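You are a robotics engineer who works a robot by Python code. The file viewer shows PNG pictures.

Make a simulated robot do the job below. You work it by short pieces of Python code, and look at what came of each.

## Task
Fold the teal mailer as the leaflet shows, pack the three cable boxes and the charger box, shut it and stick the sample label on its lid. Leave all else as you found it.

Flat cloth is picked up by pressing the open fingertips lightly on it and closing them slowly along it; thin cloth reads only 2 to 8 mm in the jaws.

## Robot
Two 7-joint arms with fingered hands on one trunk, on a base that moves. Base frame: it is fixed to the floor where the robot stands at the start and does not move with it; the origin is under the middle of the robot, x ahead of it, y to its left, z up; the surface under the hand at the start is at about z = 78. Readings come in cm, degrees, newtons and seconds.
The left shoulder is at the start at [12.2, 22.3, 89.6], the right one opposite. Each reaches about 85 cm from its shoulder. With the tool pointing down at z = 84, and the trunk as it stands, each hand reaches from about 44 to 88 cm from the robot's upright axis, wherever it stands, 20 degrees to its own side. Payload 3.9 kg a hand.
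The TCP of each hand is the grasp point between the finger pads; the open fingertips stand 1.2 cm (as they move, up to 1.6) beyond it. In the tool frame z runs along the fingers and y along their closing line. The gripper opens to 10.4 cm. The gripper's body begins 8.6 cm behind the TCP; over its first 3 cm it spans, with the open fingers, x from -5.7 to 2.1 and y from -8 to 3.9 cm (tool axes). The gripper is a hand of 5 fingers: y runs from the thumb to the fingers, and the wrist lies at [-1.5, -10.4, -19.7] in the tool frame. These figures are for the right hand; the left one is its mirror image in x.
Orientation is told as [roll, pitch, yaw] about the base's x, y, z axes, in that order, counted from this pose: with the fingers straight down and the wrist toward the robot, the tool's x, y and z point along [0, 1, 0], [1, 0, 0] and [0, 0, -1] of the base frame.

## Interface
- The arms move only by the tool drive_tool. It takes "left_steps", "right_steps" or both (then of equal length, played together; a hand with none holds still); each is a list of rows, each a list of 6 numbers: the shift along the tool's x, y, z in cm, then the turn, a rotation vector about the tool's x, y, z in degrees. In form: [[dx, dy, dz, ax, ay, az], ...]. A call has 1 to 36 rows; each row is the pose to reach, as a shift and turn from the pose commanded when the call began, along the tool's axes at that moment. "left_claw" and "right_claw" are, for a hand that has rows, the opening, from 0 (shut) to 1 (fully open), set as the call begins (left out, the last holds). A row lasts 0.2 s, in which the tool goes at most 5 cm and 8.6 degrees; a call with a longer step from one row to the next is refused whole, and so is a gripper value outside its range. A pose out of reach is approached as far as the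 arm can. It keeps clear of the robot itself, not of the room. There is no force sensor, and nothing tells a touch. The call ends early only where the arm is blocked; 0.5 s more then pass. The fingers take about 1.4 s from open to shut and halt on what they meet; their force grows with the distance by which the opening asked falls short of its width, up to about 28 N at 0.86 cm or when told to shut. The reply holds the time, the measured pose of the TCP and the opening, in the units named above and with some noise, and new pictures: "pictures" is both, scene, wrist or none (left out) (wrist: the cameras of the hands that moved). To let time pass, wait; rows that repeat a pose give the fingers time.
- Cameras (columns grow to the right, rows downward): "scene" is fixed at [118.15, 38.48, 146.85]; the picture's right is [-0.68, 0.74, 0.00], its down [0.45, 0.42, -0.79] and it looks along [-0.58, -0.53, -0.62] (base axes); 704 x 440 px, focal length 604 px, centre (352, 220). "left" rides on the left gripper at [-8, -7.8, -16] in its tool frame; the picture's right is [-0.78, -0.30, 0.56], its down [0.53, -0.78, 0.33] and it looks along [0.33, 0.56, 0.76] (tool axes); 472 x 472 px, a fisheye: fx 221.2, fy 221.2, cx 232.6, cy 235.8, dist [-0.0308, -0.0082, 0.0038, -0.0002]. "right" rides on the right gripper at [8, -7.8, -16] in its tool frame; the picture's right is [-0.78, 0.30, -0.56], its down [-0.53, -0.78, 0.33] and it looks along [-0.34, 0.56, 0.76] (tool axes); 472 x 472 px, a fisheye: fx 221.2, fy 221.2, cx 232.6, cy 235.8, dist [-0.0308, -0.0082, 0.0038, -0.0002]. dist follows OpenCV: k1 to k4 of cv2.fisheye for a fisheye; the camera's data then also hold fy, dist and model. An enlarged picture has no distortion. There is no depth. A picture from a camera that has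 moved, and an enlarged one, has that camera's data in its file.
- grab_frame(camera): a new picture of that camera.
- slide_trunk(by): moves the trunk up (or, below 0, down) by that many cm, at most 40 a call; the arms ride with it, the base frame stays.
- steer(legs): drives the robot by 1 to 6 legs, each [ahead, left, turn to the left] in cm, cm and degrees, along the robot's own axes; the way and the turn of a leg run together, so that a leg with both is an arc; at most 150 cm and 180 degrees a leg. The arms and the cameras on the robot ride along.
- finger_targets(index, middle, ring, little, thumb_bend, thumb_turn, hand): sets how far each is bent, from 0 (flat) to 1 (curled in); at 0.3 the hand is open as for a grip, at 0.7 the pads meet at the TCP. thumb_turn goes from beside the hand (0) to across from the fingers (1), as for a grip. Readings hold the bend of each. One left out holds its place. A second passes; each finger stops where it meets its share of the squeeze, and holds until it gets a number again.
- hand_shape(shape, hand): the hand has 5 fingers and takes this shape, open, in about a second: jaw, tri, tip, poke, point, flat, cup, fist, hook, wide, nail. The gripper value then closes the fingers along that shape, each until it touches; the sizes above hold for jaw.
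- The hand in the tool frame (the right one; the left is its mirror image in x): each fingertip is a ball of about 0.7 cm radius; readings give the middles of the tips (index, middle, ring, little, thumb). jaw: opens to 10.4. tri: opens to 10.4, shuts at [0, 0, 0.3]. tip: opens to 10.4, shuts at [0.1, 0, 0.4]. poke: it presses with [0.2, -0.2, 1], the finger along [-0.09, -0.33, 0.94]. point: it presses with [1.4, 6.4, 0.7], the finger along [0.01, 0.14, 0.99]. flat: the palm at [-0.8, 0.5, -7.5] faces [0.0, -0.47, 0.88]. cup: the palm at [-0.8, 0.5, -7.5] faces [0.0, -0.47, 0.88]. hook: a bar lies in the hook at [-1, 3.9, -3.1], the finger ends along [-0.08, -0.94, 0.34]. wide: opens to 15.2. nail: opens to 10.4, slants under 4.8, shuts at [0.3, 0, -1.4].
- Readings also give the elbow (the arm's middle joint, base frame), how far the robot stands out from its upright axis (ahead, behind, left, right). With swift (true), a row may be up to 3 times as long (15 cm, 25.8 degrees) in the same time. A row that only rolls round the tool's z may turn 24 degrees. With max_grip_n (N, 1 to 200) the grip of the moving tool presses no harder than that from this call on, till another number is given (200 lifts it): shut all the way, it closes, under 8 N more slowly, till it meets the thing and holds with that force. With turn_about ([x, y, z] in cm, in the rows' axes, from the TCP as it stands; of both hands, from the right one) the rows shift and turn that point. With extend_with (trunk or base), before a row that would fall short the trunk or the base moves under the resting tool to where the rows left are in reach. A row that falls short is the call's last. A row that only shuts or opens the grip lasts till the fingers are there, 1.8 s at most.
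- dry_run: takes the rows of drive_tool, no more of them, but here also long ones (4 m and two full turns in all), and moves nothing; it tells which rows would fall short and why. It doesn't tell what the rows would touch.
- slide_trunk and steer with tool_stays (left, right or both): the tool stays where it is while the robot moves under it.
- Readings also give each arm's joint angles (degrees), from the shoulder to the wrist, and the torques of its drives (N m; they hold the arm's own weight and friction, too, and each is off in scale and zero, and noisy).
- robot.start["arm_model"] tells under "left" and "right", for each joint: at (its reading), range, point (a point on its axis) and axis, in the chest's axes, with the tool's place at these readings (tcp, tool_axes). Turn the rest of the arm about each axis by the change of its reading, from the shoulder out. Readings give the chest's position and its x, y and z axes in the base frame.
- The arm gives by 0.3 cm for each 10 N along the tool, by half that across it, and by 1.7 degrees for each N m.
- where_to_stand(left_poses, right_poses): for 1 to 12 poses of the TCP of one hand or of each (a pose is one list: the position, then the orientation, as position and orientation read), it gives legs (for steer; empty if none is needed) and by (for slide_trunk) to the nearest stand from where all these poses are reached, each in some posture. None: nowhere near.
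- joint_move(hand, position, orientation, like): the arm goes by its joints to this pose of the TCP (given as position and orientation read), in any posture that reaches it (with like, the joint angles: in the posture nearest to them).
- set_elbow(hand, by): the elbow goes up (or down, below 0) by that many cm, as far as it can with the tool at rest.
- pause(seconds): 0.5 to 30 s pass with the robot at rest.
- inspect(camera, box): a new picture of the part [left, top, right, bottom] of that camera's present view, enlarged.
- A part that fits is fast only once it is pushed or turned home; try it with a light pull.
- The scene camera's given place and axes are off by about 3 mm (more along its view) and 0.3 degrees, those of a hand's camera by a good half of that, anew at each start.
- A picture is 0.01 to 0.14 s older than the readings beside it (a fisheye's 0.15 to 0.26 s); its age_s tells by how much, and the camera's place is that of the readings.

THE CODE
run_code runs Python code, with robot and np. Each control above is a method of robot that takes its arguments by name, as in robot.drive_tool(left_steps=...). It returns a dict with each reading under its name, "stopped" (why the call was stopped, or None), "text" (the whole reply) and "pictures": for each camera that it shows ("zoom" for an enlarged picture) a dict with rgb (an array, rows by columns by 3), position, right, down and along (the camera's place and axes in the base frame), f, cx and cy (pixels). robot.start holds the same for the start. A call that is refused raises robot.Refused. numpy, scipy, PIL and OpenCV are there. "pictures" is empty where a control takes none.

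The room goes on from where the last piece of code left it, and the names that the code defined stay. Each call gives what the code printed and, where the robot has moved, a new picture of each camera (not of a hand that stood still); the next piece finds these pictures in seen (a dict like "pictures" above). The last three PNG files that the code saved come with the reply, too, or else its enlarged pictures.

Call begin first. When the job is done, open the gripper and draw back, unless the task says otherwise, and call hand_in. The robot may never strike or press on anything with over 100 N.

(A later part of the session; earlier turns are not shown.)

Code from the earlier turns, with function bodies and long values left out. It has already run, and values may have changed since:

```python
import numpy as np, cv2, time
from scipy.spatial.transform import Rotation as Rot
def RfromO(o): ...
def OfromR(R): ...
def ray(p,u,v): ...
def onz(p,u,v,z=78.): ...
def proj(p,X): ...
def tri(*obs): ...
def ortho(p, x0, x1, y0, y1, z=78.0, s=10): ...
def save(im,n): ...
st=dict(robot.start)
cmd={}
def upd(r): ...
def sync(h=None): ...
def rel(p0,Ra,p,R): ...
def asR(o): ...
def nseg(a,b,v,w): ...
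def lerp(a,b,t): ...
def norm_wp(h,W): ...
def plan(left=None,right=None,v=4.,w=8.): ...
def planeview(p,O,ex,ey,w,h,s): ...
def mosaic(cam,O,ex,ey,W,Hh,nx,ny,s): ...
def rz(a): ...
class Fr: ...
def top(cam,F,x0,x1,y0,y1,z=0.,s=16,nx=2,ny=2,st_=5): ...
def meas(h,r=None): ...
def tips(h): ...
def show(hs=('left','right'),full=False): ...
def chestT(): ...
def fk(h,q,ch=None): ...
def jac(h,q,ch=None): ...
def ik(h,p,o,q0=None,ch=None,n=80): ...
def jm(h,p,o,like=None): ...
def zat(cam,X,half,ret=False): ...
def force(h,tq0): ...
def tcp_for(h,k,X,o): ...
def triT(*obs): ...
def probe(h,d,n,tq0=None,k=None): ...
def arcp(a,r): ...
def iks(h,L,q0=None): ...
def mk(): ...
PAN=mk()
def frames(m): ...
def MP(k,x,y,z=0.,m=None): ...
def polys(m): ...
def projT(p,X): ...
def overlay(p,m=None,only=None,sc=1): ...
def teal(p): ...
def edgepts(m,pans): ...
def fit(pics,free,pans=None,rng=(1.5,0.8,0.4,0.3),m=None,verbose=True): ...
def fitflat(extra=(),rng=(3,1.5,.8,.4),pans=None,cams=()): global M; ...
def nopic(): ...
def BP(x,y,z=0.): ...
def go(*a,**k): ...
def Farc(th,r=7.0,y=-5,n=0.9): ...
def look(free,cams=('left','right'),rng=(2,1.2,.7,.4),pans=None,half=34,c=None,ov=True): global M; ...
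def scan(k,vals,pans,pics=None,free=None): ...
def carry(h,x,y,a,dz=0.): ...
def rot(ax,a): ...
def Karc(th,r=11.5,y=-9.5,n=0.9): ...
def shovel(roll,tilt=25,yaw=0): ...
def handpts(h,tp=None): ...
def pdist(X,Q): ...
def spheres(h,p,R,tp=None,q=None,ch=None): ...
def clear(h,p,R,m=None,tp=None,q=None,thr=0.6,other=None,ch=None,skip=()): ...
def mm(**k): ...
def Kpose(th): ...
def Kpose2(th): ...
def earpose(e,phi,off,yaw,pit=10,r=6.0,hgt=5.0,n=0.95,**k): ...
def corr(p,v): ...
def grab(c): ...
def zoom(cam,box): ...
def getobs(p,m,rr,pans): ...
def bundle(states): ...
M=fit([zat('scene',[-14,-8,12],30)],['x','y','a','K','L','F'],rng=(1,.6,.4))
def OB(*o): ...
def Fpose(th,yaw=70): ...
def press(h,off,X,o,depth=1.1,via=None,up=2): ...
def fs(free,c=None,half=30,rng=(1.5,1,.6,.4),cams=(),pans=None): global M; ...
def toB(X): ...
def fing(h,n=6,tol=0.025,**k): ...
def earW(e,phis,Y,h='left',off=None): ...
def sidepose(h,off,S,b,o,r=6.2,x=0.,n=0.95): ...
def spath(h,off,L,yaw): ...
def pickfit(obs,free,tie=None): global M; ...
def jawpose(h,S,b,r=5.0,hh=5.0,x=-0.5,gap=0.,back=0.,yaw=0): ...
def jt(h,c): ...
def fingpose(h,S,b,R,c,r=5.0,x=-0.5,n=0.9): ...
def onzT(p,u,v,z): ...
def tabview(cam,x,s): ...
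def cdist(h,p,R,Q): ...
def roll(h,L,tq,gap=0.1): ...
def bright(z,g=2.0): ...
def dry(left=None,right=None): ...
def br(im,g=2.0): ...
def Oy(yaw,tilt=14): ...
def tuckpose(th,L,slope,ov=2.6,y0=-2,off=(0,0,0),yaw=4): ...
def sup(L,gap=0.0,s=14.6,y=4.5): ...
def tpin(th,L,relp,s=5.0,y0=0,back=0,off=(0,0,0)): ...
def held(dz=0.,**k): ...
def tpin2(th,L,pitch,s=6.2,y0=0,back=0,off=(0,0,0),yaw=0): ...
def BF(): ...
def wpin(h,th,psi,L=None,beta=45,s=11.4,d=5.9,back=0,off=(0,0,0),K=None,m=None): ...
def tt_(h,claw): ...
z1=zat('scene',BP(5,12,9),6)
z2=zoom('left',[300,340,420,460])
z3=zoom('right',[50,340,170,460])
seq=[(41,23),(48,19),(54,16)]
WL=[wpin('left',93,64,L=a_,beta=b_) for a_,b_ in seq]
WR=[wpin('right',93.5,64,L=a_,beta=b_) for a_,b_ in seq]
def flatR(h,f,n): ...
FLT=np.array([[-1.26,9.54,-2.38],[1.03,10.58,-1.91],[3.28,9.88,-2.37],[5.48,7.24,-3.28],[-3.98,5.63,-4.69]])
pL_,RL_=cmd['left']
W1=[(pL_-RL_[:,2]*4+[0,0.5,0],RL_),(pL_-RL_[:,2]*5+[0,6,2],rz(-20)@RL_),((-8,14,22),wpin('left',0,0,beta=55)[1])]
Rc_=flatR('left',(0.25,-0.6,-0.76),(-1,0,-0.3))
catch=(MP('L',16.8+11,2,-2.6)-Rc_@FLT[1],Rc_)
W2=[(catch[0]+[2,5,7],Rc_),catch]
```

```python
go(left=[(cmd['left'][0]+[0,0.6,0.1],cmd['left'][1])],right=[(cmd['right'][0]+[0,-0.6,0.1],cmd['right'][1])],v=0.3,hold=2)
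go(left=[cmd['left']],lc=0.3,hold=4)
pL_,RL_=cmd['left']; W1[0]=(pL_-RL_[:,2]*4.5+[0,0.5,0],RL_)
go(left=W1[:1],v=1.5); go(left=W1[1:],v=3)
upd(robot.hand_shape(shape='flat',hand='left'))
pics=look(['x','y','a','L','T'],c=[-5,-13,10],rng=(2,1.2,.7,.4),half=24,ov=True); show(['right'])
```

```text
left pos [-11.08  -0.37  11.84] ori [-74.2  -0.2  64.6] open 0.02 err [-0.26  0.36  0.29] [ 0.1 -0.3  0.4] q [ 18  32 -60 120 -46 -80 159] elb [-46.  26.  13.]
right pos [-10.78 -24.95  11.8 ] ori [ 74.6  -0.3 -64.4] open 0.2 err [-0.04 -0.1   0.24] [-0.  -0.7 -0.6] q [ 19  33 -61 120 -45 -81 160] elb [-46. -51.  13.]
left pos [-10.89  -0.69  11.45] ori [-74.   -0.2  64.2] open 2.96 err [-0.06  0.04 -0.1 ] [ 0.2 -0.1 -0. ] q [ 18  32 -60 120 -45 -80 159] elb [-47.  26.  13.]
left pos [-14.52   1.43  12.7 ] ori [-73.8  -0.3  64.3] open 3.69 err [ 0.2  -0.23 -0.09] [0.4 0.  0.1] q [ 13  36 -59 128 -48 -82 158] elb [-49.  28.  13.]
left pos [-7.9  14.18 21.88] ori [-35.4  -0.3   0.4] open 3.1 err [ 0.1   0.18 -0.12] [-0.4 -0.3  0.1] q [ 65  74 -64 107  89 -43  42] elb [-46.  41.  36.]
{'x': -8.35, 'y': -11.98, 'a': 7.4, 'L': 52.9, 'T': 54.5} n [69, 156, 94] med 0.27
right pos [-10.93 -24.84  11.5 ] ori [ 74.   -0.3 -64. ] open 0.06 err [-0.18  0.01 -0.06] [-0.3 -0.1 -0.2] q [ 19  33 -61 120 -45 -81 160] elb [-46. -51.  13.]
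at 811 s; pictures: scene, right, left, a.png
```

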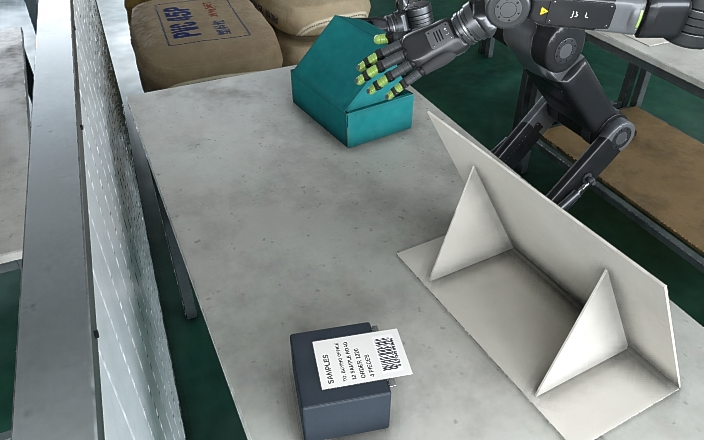

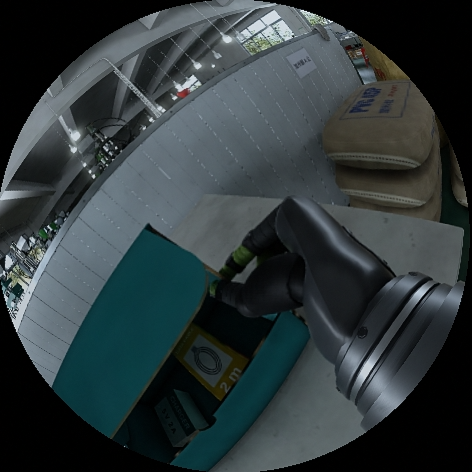

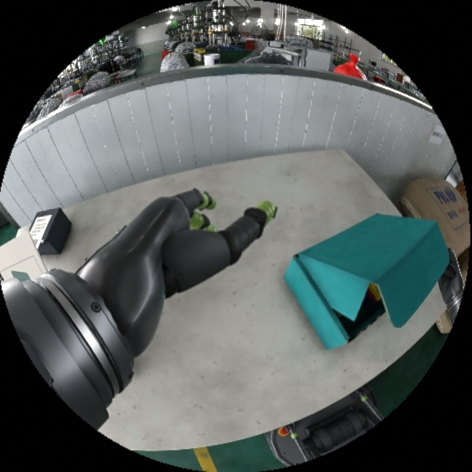

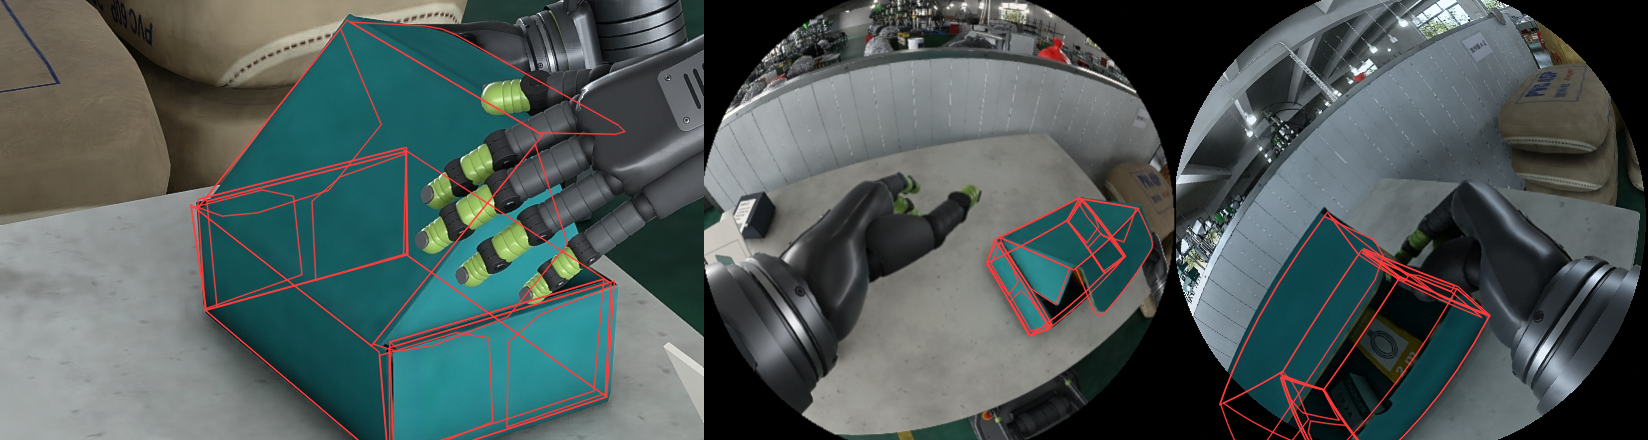

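```python
Rc_=flatR('left',(0.25,-0.6,-0.76),(-1,0,-0.3))
catch=(MP('L',16.8+11,2,-2.8)-Rc_@FLT[1],Rc_)
W2=[(catch[0]+[2,5,7],Rc_),catch]
for p,o in W2: clear('left',p,o,thr=3,other=('right',*cmd['right']))
pR,RR=cmd['right']; bx=rz(M['a'])
W3=[(pR+bx@[-4,-0.2,0.6],RR),(pR+bx@[-5.5,-6,2],rz(20)@RR),(pR+bx@[-5,-10,7],rz(50)@rot('x',0)@RR)]
for p,o in W3: clear('right',p,o,tp=tt_('right',0.25),thr=1.5)
if dry(left=W2) and dry(right=W3):
    go(left=W2,v=3)
    go(right=[cmd['right']],rc=0.25,hold=5)
    go(right=W3[:1],v=1.2); go(right=W3[1:],v=2.5,hold=3)
    pics=look(['x','y','a','L','T'],c=[-5,-13,10],rng=(2,1.2,.7,.4),half=24,ov=True)
```

```text
[-13.6  -2.2  28.9] q [ 83  44 -66  94 107 -81  46]  
[-15.6  -7.2  21.9] q [ 75  41 -68 100  98 -73  51]  L:ringT+0.7,litT+0.8,midT+1.6
[-14.7 -25.6  12.2] q [ -7  19 -36 127 -54 -61 142]  
[-15.4 -31.5  13.6] q [-15  42 -18 131 -26 -36 140]  
[-14.4 -35.4  18.6] q [ -3  76 -22 118  10   5 134]  
every row is in reach
every row is in reach
left pos [-15.58  -6.99  22.  ] ori [-40.3  27.  -25.7] open 0.0 err [0.02 0.22 0.05] [-0.1  0.   0.1] q [ 75  42 -69 101  99 -72  51] elb [-31.  30.  34.]
right pos [-10.91 -24.94  11.53] ori [ 74.   -0.3 -63.8] open 2.66 err [-0.16 -0.09 -0.03] [-0.3 -0.1  0. ] q [ 19  33 -62 120 -45 -81 160] elb [-46. -51.  14.]
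right pos [-14.67 -25.76  12.11] ori [ 74.   -0.3 -63.8] open 2.66 err [ 0.01 -0.2  -0.05] [-0.3 -0.1  0. ] q [ 14  36 -62 126 -49 -83 160] elb [-49. -53.  14.]
right pos [-14.32 -35.41  18.45] ori [ 73.9  -0.1 -14. ] open 2.66 err [ 0.09  0.   -0.11] [-0.1 -0.1 -0.2] q [ -8  73 -15 119 -32   5 174] elb [-55. -66.  30.]
{'x': -8.68, 'y': -12.16, 'a': 8.6, 'L': 43.5, 'T': 57.3} n [86, 68, 163] med 0.23
at 821 s; pictures: scene, right, left, a.png
```

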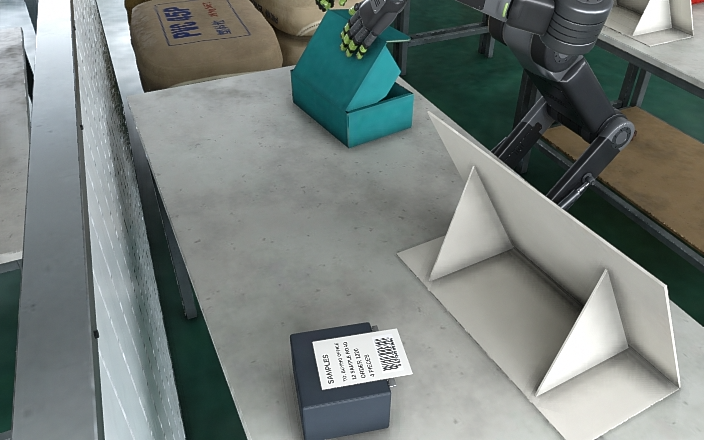

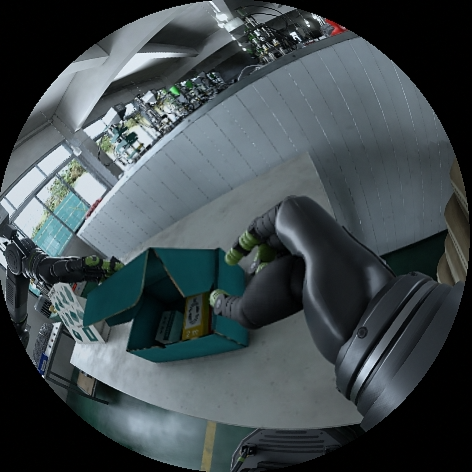

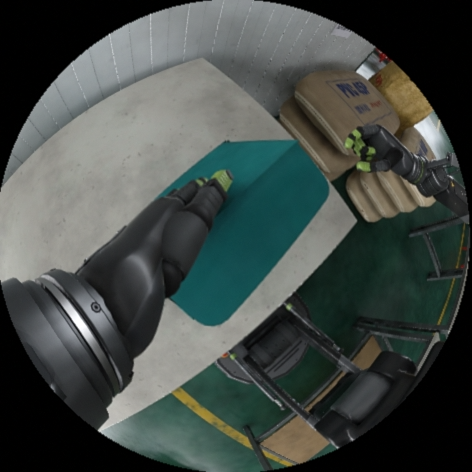

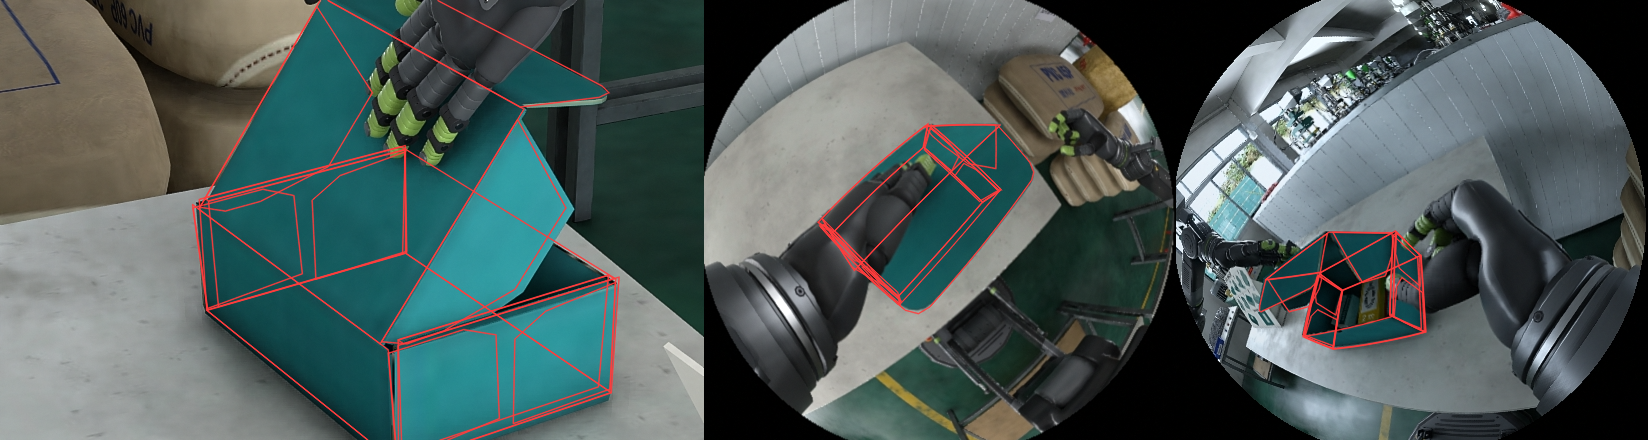

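```python
from scipy.optimize import brentq
def strad(L,Tt,D=7.4,sT=4.6,y0=-3.5,back=0,off=(0,0,0),K=None,yaw=0):
    m=mm(L=L,T=Tt,K=K or M['K']); A=MP('T',33.1+sT,y0,-0.87,m)
    f=lambda s: np.linalg.norm(MP('L',33.1-s,y0,-0.8,m)-A)-D
    s=brentq(f,0.3,9); B=MP('L',33.1-s,y0,-0.8,m); y=(B-A)/D; x=rz(m['a'])@[0,1,0]; R=np.c_[x,y,np.cross(x,y)]
    return ((A+B)/2-R[:,2]*(0.35+back)+np.array(off,float),R)
CL=(7.4-1.45)/10.4
print(toB(tips('left')).round(1))
for L_,T_ in [(43.5,57),(52,57),(60,57),(61,80),(62,104),(72,104)]:
    p,R=strad(L_,T_); print(L_,T_,OfromR(R).round(0),end=' '); clear('right',p,R,m=mm(L=L_,T=T_),tp=jt('right',CL),q=[70,40,-80,120,20,-80,80],thr=0.5,other=('left',*cmd['left']))
```

```text
[[ 2.4  1.  19.9]
 [ 3.2  2.1 17.8]
 [ 3.3  4.5 17.2]
 [ 2.9  7.8 17.8]
 [ 0.5  1.4 25. ]]
43.5 57 [ 0. 16.  9.] [-10.3 -15.9  20.8] q [ 92  24 -85  98  72 -86  65]  L:idxT-0.1,midT-0.1,ringT+0.2 | T:thT-0.0 | OTHER cam-cam 1.3
52 57 [0. 8. 9.] [-12.  -16.2  19. ] q [ 88  28 -85 110  59 -85  73]  L:idxT-0.1,midT-0.1,ringT+0.2 | T:thT-0.0 | OTHER idxK-thT 2.0
60 57 [ 0. -0.  9.] [-13.3 -16.4  17. ] q [ 82  30 -85 119  46 -87  79]  L:idxT-0.1,midT-0.1,ringT+0.2 | T:thT-0.0 | OTHER idxK-thT 2.9
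61 80 [ -0. -11.   9.] [-12.8 -16.3  15.7] q [ 73  31 -84 124  27 -88  81]  L:idxT-0.1,midT-0.1,ringT+0.1 | T:thT-0.0 | OTHER idx-idxT 3.2
62 104 [ -0. -15.   9.] [-11.6 -16.1  14.4] q [ 67  31 -83 123  18 -86  79]  L:idxT-0.1,midT-0.1,ringT+0.1 | T:thT-0.1 | OTHER idx-idxT 2.6
72 104 [  0. -25.   9.] [-12.4 -16.3  12.1] q [ 55  32 -82 125  -4 -85  79]  L:idxT-0.1,midT-0.1,ringT+0.1 | T:thT-0.1
at 821 s; pictures: none, as the robot has not moved
```

```python
Y0=-6
P1=strad(43.5,57,y0=Y0,back=5,off=(0,-5,0)); P2=strad(43.5,57,y0=Y0,back=2.0); P3=strad(43.5,57,y0=Y0)
for p,R in (P1,P2,P3): q_=clear('right',p,R,tp=jt('right',CL),q=[70,40,-80,120,20,-80,80],thr=0.5,other=('left',*cmd['left']))
go(right=[(cmd['right'][0]+[-1,-5,6],cmd['right'][1])],v=3)
jm('right',(-13,-38,27),[0,5,15],like=[85,60,-80,120,70,-70,50])
upd(robot.hand_shape(shape='jaw',hand='right'))
if dry(right=[P1,P2,P3]):
    go(right=[P1],v=3,rc=CL); go(right=[P2],v=2,hold=1); print(st['right_fingertips'])
    pics=look(['x','y','a','L','T'],c=[-5,-13,10],rng=(2,1.2,.7,.4),half=24,ov=True)
```

```text
[ -8.6 -23.2  25.6] q [ 97  34 -83  98  78 -87  55]  
[ -9.4 -18.3  22.7] q [ 94  28 -85  98  75 -86  62]  OTHER cam-cam 2.8
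[-10.  -18.4  20.8] q [ 91  28 -85 100  72 -86  63]  L:midT-0.1,idxT-0.1,ringT+0.2 | T:thT+0.0 | OTHER cam-cam 3.4
right pos [-15.58 -40.53  24.4 ] ori [ 73.9  -0.1 -14. ] open 2.66 err [-0.17 -0.12 -0.16] [-0.1 -0.1 -0.2] q [-51  80  35 120 -16  12 168] elb [-57. -67.  36.]
right pos [-13.01 -37.92  27.06] ori [ 0.   5.1 14.8] open 2.66 err [-0.01  0.08  0.06] [-0.   0.1 -0.2] q [ 90  66 -73 119  77 -79  38] elb [-40. -64.  40.]
every row is in reach
right pos [ -8.54 -23.08  25.62] ori [ 0.1 16.4  8.8] open 6.04 err [0.02 0.13 0.05] [0.1 0.  0.2] q [ 92  34 -77  99  75 -91  55] elb [-27. -52.  41.]
right pos [ -9.31 -18.36  22.73] ori [ 0.  16.4  8.8] open 6.04 err [ 0.09 -0.03  0.04] [-0.   0.   0.2] q [ 91  27 -81  99  72 -89  61] elb [-25. -48.  40.]
[[0.56, 3.64, 0.39], [-1.07, 3.71, 0.32], [-2.7, 3.69, -0.02], [-4.3, 3.88, -1.24], [0.05, -3.79, 0.28]]
{'x': -8.45, 'y': -11.88, 'a': 8.5, 'L': 44.2, 'T': 55.3} n [80, 68, 57] med 0.1
at 832 s; pictures: scene, right, a.png
```

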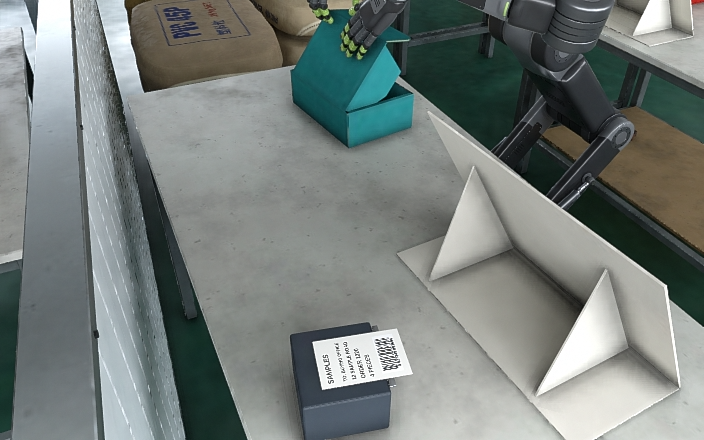

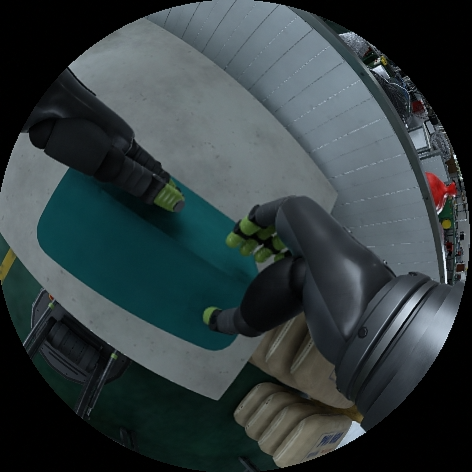

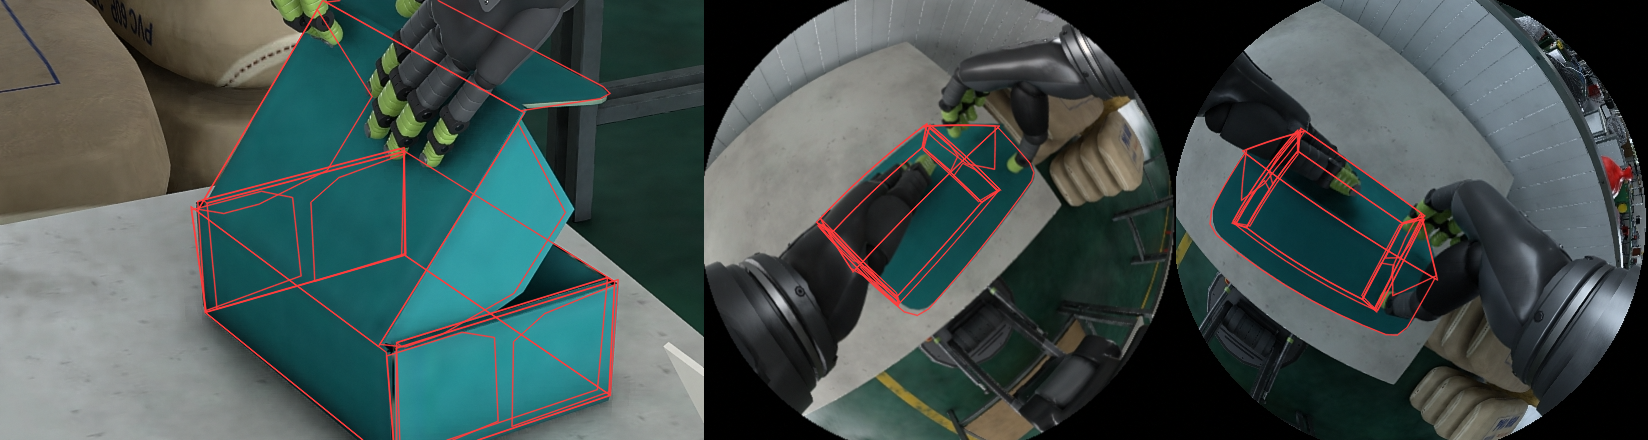

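```python
W=[strad(44,56,y0=Y0),strad(50,57,y0=Y0),strad(55,58,y0=Y0),strad(60,59,y0=Y0)]
go(right=W,v=0.7,w=3,hold=2)
M.update(L=59,T=58); pics=look(['x','y','a','L','T'],c=[-7,-13,10],rng=(2,1.2,.7,.4),half=24,ov=True)
```

```text
right pos [-12.73 -18.6   17.17] ori [-0.1 -0.9  8.5] open 5.98 err [-0.03 -0.02  0.21] [-0.1  0.3  0. ] q [ 84  34 -88 121  46 -84  80] elb [-27. -52.  36.]
{'x': -8.44, 'y': -11.74, 'a': 8.7, 'L': 60.9, 'T': 57.0} n [76, 87, 65] med 0.13
at 835 s; pictures: scene, right, a.png
```

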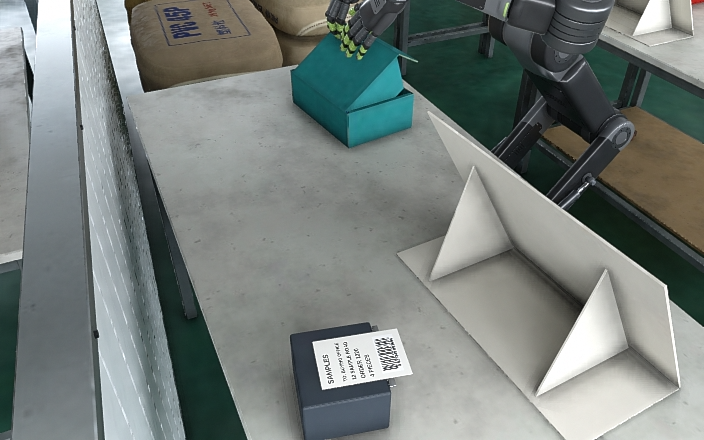

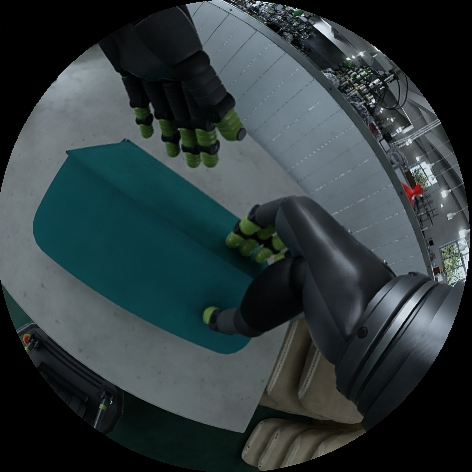

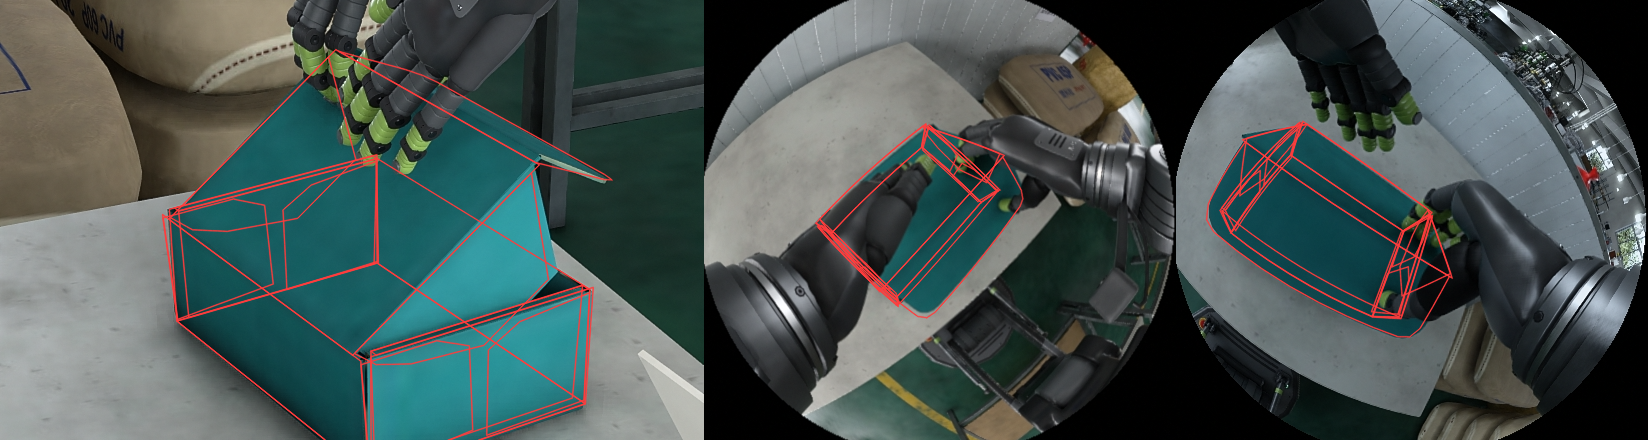

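```python
keepR=cmd['right']
r=upd(robot.steer(legs=[[7,0,0]],tool_stays='right')); sync(); print(r['stopped'],chestT()[0]); show(); print(keepR[0].round(2))
Rs_=flatR('left',(-0.06,-0.62,-0.78),(-1,0,0))
def stop(gap,dz=0): return (BP(9.75+gap,-5,4.6+dz)-Rs_@FLT[1],Rs_)
W=[stop(2,9),stop(1.5),stop(0.1)]
for p,o in W: clear('left',p,o,thr=1.5,other=('right',*cmd['right']))
for L_,T_ in [(61,80),(62,104),(75,104)]: clear('right',*strad(L_,T_,y0=Y0),m=mm(L=L_,T=T_),thr=-5,other=('left',*W[-1]))
if dry(left=W):
    go(left=W[:2],v=2.5); go(left=W[2:],v=0.7,hold=2)
    pics=look(['x','y','a','L','T'],c=[-7,-13,10],rng=(1.2,.7,.4),half=24,ov=True)
```

```text
None [-52.04 -12.5   40.11]
left pos [-8.49 -7.05 21.85] ori [-40.3  27.  -25.7] open 0.0 err [0. 0. 0.] [0. 0. 0.] q [ 76  42 -70 101 100 -72  51] elb [-24.  30.  34.]
right pos [-12.62 -18.61  16.93] ori [ 0.2 -1.   8.4] open 5.94 err [0. 0. 0.] [0. 0. 0.] q [ 83  35 -89 134  44 -92  90] elb [-20. -52.  36.]
[-12.7  -18.58  16.96]
[ -3.7 -11.8  20.6] q [ 75  23 -68  67 111 -84  42]  
[ -4.2 -11.9  11.6] q [ 66  21 -69  63 106 -80  34]  K:idxT+1.3,idx+1.3,mid+1.4 | L:idx+1.3,mid+1.4
[ -5.6 -12.1  11.6] q [ 65  23 -69  68 106 -78  37]  K:idxT-0.1,idx-0.1,mid-0.0 | L:idx-0.1,mid-0.0,lit+0.2
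[-12.2 -18.4  15.7] q [ 79  35 -94 138  26 -93  93]  
[-10.9 -18.2  14.4] q [ 73  36 -93 136  16 -92  91]  
[-11.9 -18.4  11.4] q [ 53  37 -92 137 -16 -92  86]  
every row is in reach
left pos [ -4.24 -11.77  11.66] ori [-57.2  42.2 -37.4] open 0.0 err [-0.02  0.12  0.1 ] [-0.1  0.2 -0.1] q [ 68  22 -73  64 110 -78  34] elb [-20.  20.  28.]
left pos [ -5.59 -12.09  11.77] ori [-57.2  42.3 -37.2] open 0.0 err [0.01 0.01 0.21] [0.  0.3 0.1] q [ 67  24 -73  69 109 -76  37] elb [-20.  21.  28.]
{'x': -8.31, 'y': -11.5, 'a': 8.3, 'L': 61.3, 'T': 54.7} n [59, 63, 71] med 0.11
at 840 s; pictures: scene, left, a.png
```

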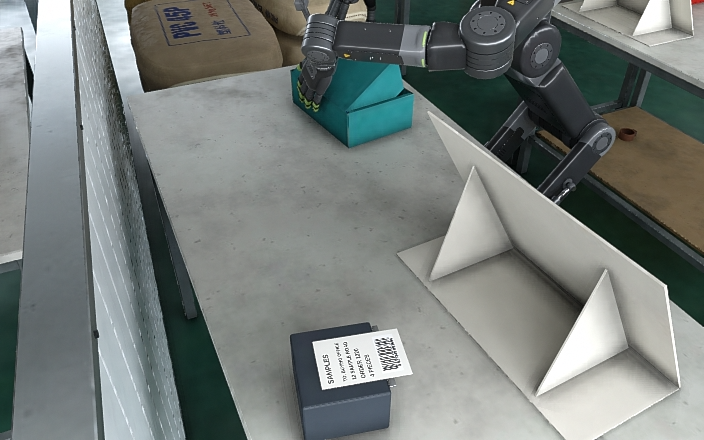

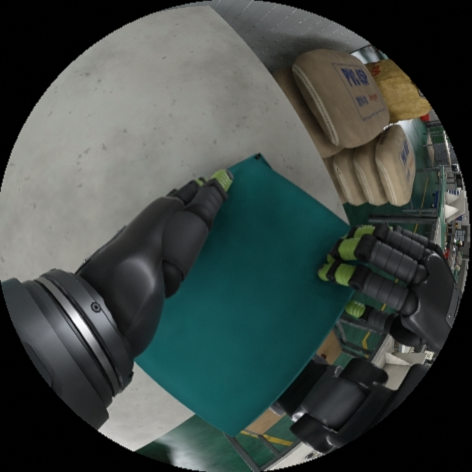

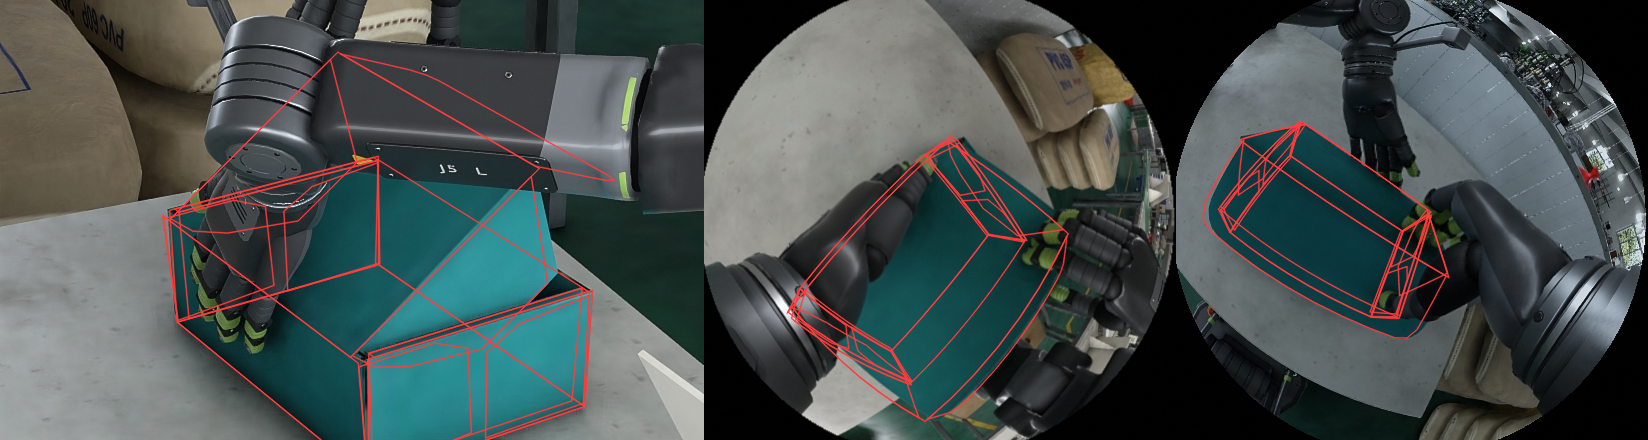

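```python
M.update(x=-8.4,y=-11.74,a=8.6,L=61,T=56)
bx=rz(M['a'])
W=[strad(60.5,68,y0=Y0,off=bx@[0.15,0,0]),strad(60.5,80,y0=Y0,off=bx@[0.35,0,0]),strad(60.5,92,y0=Y0,off=bx@[0.55,0,0])]
go(right=W,v=0.5,w=3,hold=2); show(['left'])
M.update(T=90); pics=look(['x','y','a','L','T'],c=[-7,-13,10],rng=(2,1.2,.7,.4),half=24,ov=True)
```

```text
right pos [-11.06 -18.24  15.33] ori [  0.2 -12.9   8.8] open 5.87 err [-0.08 -0.04  0.04] [0.1 0.5 0.2] q [ 79  35 -96 136  23 -92  94] elb [-21. -52.  34.]
left pos [ -5.46 -12.07  11.8 ] ori [-56.8  42.1 -36.9] open 0.0 err [0.14 0.03 0.24] [ 0.1 -0.1  0.1] q [ 67  24 -73  69 109 -76  37] elb [-20.  21.  28.]
{'x': -7.38, 'y': -10.59, 'a': 8.9, 'L': 72.7, 'T': 69.4} n [75, 36, 90] med 0.2
at 843 s; pictures: scene, right, a.png
```

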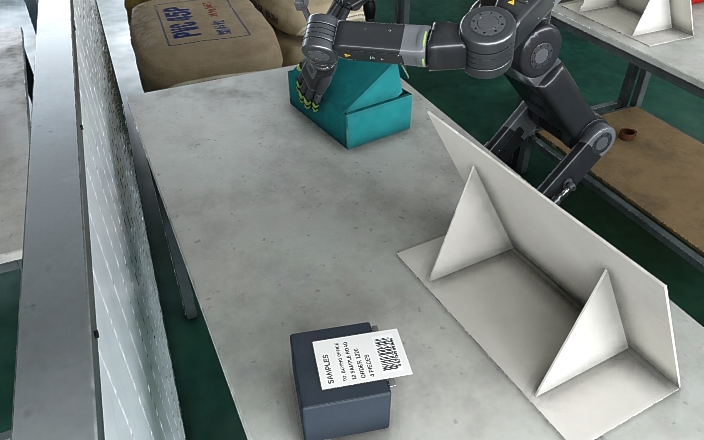

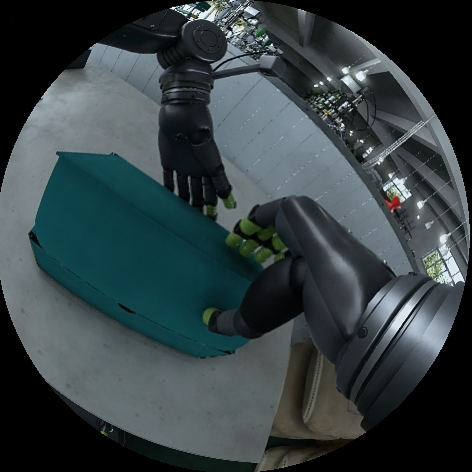

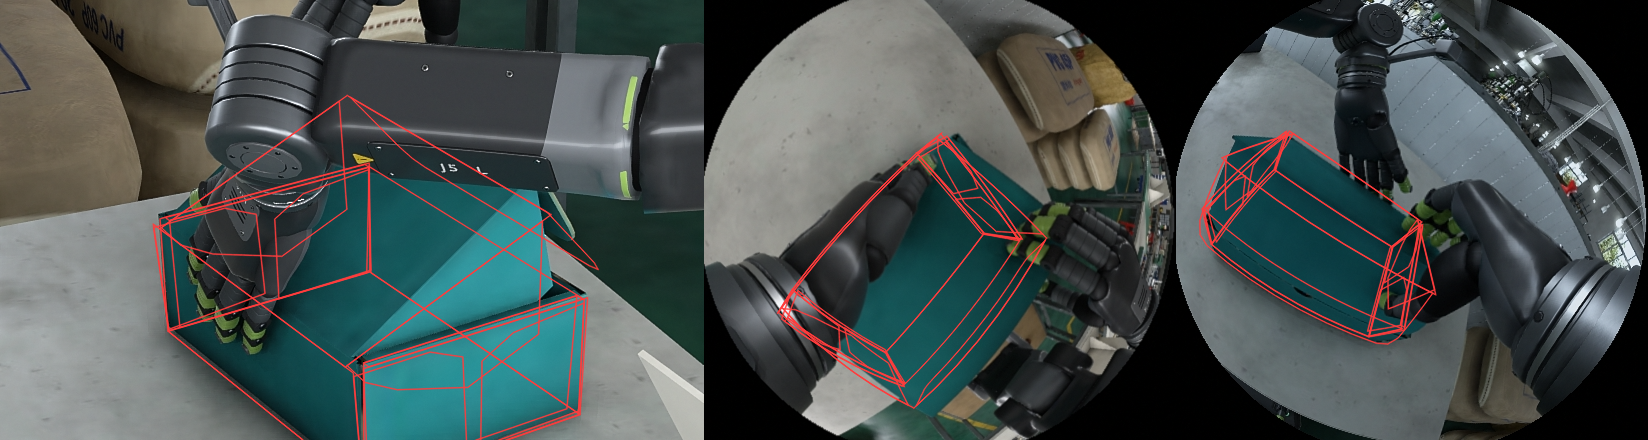

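```python
M.update(x=-8.0,y=-11.7,a=8.9,L=61,T=88,K=87)
zr=zoom('right',[15,130,255,370]); zs_=zoom('scene',[330,45,450,120]); zl=grab('left')
M=fit([zr,zs_],['x','L','T'],rng=(.7,.5,.4))
save(np.hstack([overlay(zs_),br(overlay(zr),1.6)[16:456],br(zr['rgb'],2.2)[16:456]]),'a.png'); print(toB(tips('right')).round(1), toB(MP('T',40.7,0,0)).round(1))
```

```text
{'x': -7.81, 'L': 69.2, 'T': 76.6} n [98, 38] med 0.18
[[ -0.6  -5.4  15.8]
 [ -0.5  -7.   15.8]
 [ -0.6  -8.7  16.2]
 [ -0.7 -10.3  17.4]
 [ -7.9  -6.   14.3]] [-10.6   0.    9. ]
at 843 s; pictures: a.png
```

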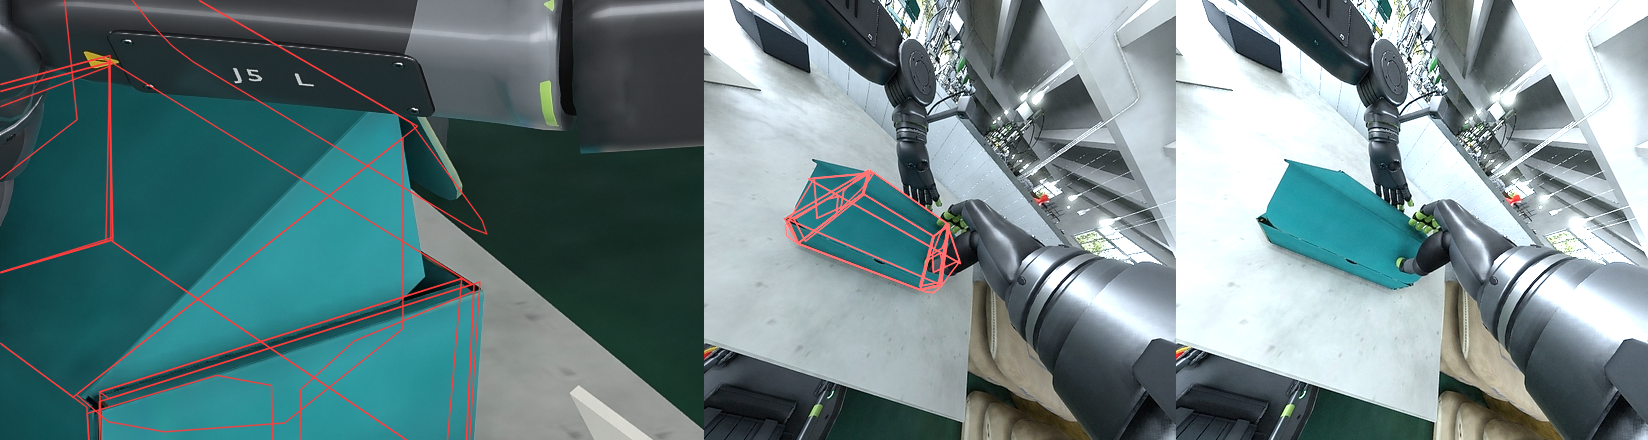

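```python
M.update(x=-7.9,y=-11.7,a=8.9,L=61,T=88,K=87)
pr=grab('right')
pickfit([(pr,('L',33.1,11.65),(57,152)),(pr,('L',16.8,11.65),(113,152)),(zs_,('wL',29.8,19.15),(424,278)),(zs_,('T',40.3,10.7),(459,196))],['L','T','x'])
zr=zoom('right',[10,140,150,300])
save(np.hstack([overlay(zs_),br(overlay(zr),1.6)[16:456],br(zr['rgb'],2.2)[16:456]]),'a.png'); print(toB(MP('T',40.7,0,0)).round(1), frames(M)['T'][0].T@(tips('right')[4]-frames(M)['T'][1]), frames(M)['L'][0].T@(tips('right')[1]-frames(M)['L'][1]))
```

```text
{'L': 60.7, 'T': 91.2, 'x': -8.3} [-2.3  1.4  4.2  4.2 -5.7 -6.8  4.3  4.4]
[-8.8  0.  10.7] [36.93 -6.06 -0.69] [28.32 -7.11 -1.42]
at 843 s; pictures: a.png
```

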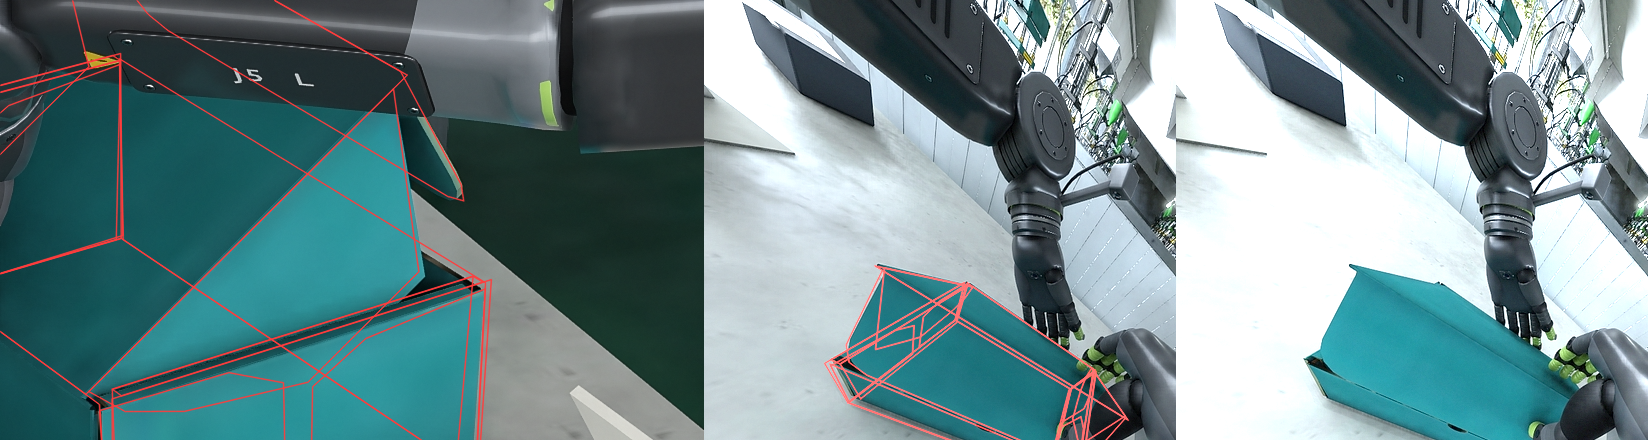

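```python
M.update(x=-8.4,y=-11.74,a=8.6,K=85.7)
W=[strad(60,99,y0=Y0,off=bx@[0.7,0,0]),strad(60,105,y0=Y0,off=bx@[0.85,0,0])]
go(right=W,v=0.4,w=3,hold=2); show(['left'])
pr=grab('right'); zs_=zoom('scene',[330,45,450,120]); zr=zoom('right',[60,230,240,410])
save(np.hstack([zs_['rgb'],br(pr['rgb'],2.2)[16:456],br(zr['rgb'],2.2)[16:456]]),'a.png')
```

```text
right pos [ -9.99 -17.96  14.84] ori [  0.2 -12.9   8.7] open 5.8 err [-0.2   0.06  0.04] [0.1 0.5 0.1] q [ 79  35 -96 134  23 -90  92] elb [-21. -52.  34.]
left pos [ -5.27 -12.1   11.8 ] ori [-56.7  41.9 -36.7] open 9.59 err [0.33 0.   0.24] [ 0.1 -0.3  0.3] q [ 68  24 -73  69 109 -76  37] elb [-20.  21.  28.]
at 844 s; pictures: scene, right, left, a.png
```

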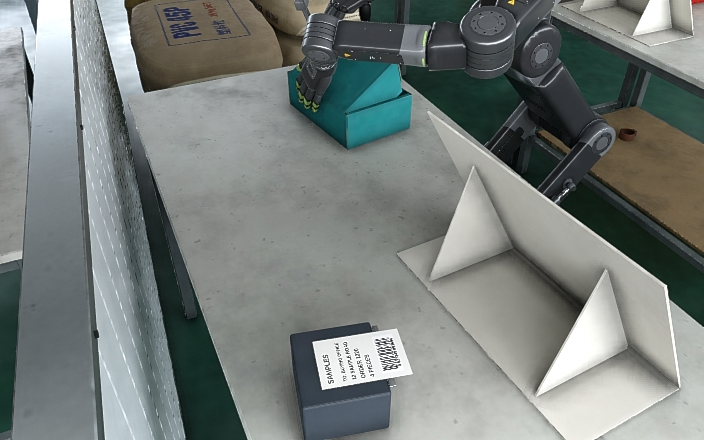

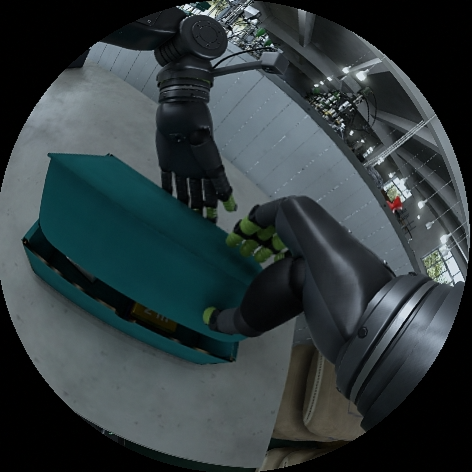

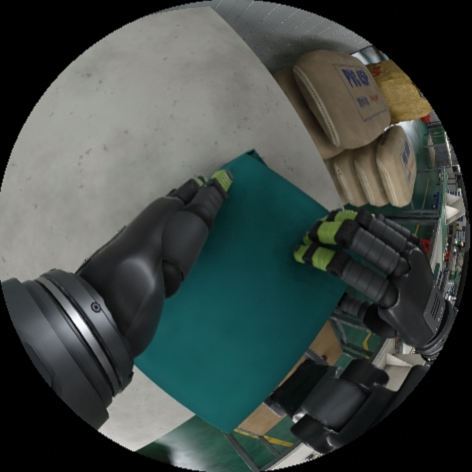

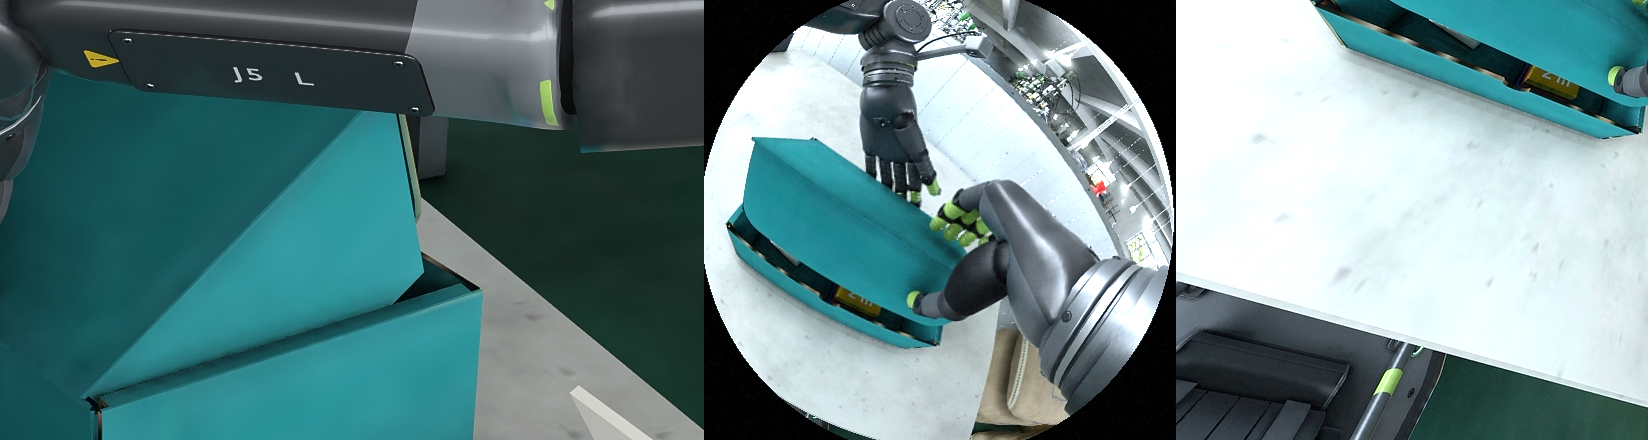

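```python
M.update(x=-7.9,y=-11.7,a=8.9,L=58,T=105,K=88)
print(PAN['F'],PAN['SL'])
pickfit([(pr,('L',33.1,11.65),(48,153)),(pr,('L',16.8,11.65),(111,154)),(zs_,('wL',29.8,19.15),(423,271)),(zs_,('T',40.3,10.7),(417,218)),(pr,('F',-16.8,12.5),(24,239)),(zs_,('F',-16.8,12.5),(478,291)),(pr,('F',-16.8,-12.5),(235,360))],['L','T','x','y','a','K'])
print(toB(MP('T',40.7,0,0)).round(1),toB(MP('F',-16.8,0,0)).round(1), frames(M)['T'][0].T@(tips('right')[4]-frames(M)['T'][1]), frames(M)['L'][0].T@(tips('right')[1]-frames(M)['L'][1]))
save(np.hstack([overlay(zs_),br(overlay(pr),1.6)[16:456]]),'a.png')
```

```text
('base', (-8.5, 0), (-1, 0), [(-8.5, -12.55), (-16.8, -12.55), (-16.8, -1.1), (-16.8, 1.1), (-16.8, 12.55), (-8.5, 12.55)], [1, 3]) ('base', (0, 12.7), (0, 1), [(-8.5, 12.7), (-8.5, 21.15), (8.5, 21.15), (8.5, 12.7)], [0, 2])
{'L': 56.6, 'T': 107.4, 'x': -7.7, 'y': -11.3, 'a': 9.4, 'K': 89.6} [-1.4 -2.3  0.7  2.7 -4.6 -6.6  4.5  7.  -2.   0.9 -1.6 -3.9 -5.8 -2.3]
[-7.1  0.  10.3] [-8.4 -0.   8.5] [37.3  -6.05 -0.72] [27.43 -7.28 -1.13]
at 844 s; pictures: a.png
```

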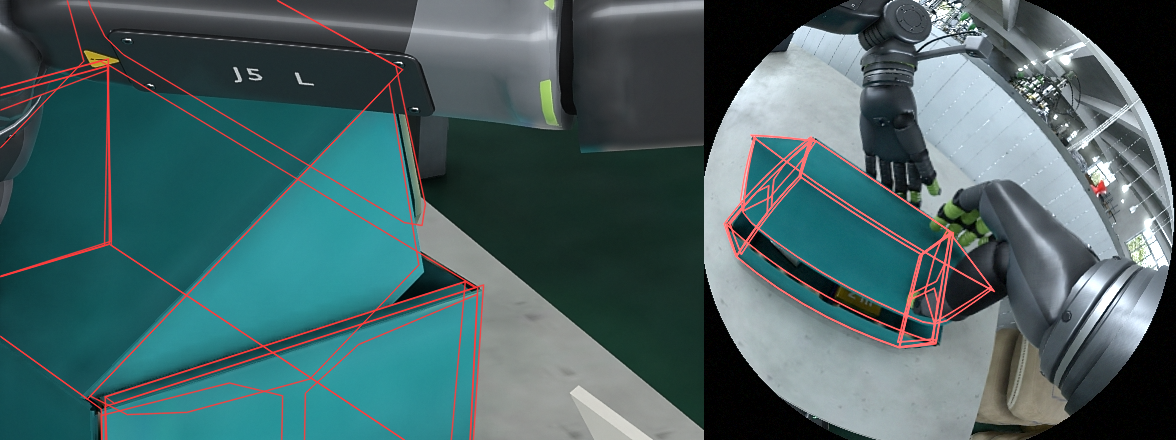

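```python
def about_hinge(P,ang,off=(0,0,0)):
    H=MP('L',16.8,0,0); ax=rz(M['a'])@np.array([0,-1.,0]); Rr=Rot.from_rotvec(ax*np.radians(ang)).as_matrix()
    return (H+Rr@(P[0]-H)+np.array(off,float),Rr@P[1])
P0_=cmd['right']; W=[about_hinge(P0_,6,bx@[-0.05,0,-0.1]),about_hinge(P0_,11.5,bx@[-0.15,0,-0.2])]
print([toB(w[0]).round(1) for w in W],toB(P0_[0]).round(1))
go(right=W,v=0.4,w=2,hold=2); show(['left']); print(toB(tips('right')).round(1))
pr=grab('right'); zs_=zoom('scene',[330,45,450,120])
save(np.hstack([zs_['rgb'],br(pr['rgb'],2.2)[16:456]]),'a.png')
```

```text
[array([-3.8, -6.3, 13.4]), array([-4.3, -6.2, 12.1])] [-3.1 -6.3 14.8]
right pos [-11.06 -18.08  12.24] ori [  0.3 -24.7   8.7] open 5.91 err [-0.11  0.13  0.1 ] [0.1 0.2 0.2] q [  72   34 -106  136   -2  -94   99] elb [-22. -52.  30.]
left pos [ -5.29 -12.07  11.8 ] ori [-56.8  41.9 -36.7] open 9.59 err [0.31 0.02 0.24] [-0.  -0.2  0.3] q [ 67  24 -73  69 109 -76  37] elb [-20.  22.  28.]
[[ -0.9  -5.6  13.4]
 [ -0.9  -7.2  13.5]
 [ -1.1  -8.8  13.8]
 [ -1.4 -10.4  15. ]
 [ -7.6  -6.   10.5]]
at 846 s; pictures: scene, right, a.png
```

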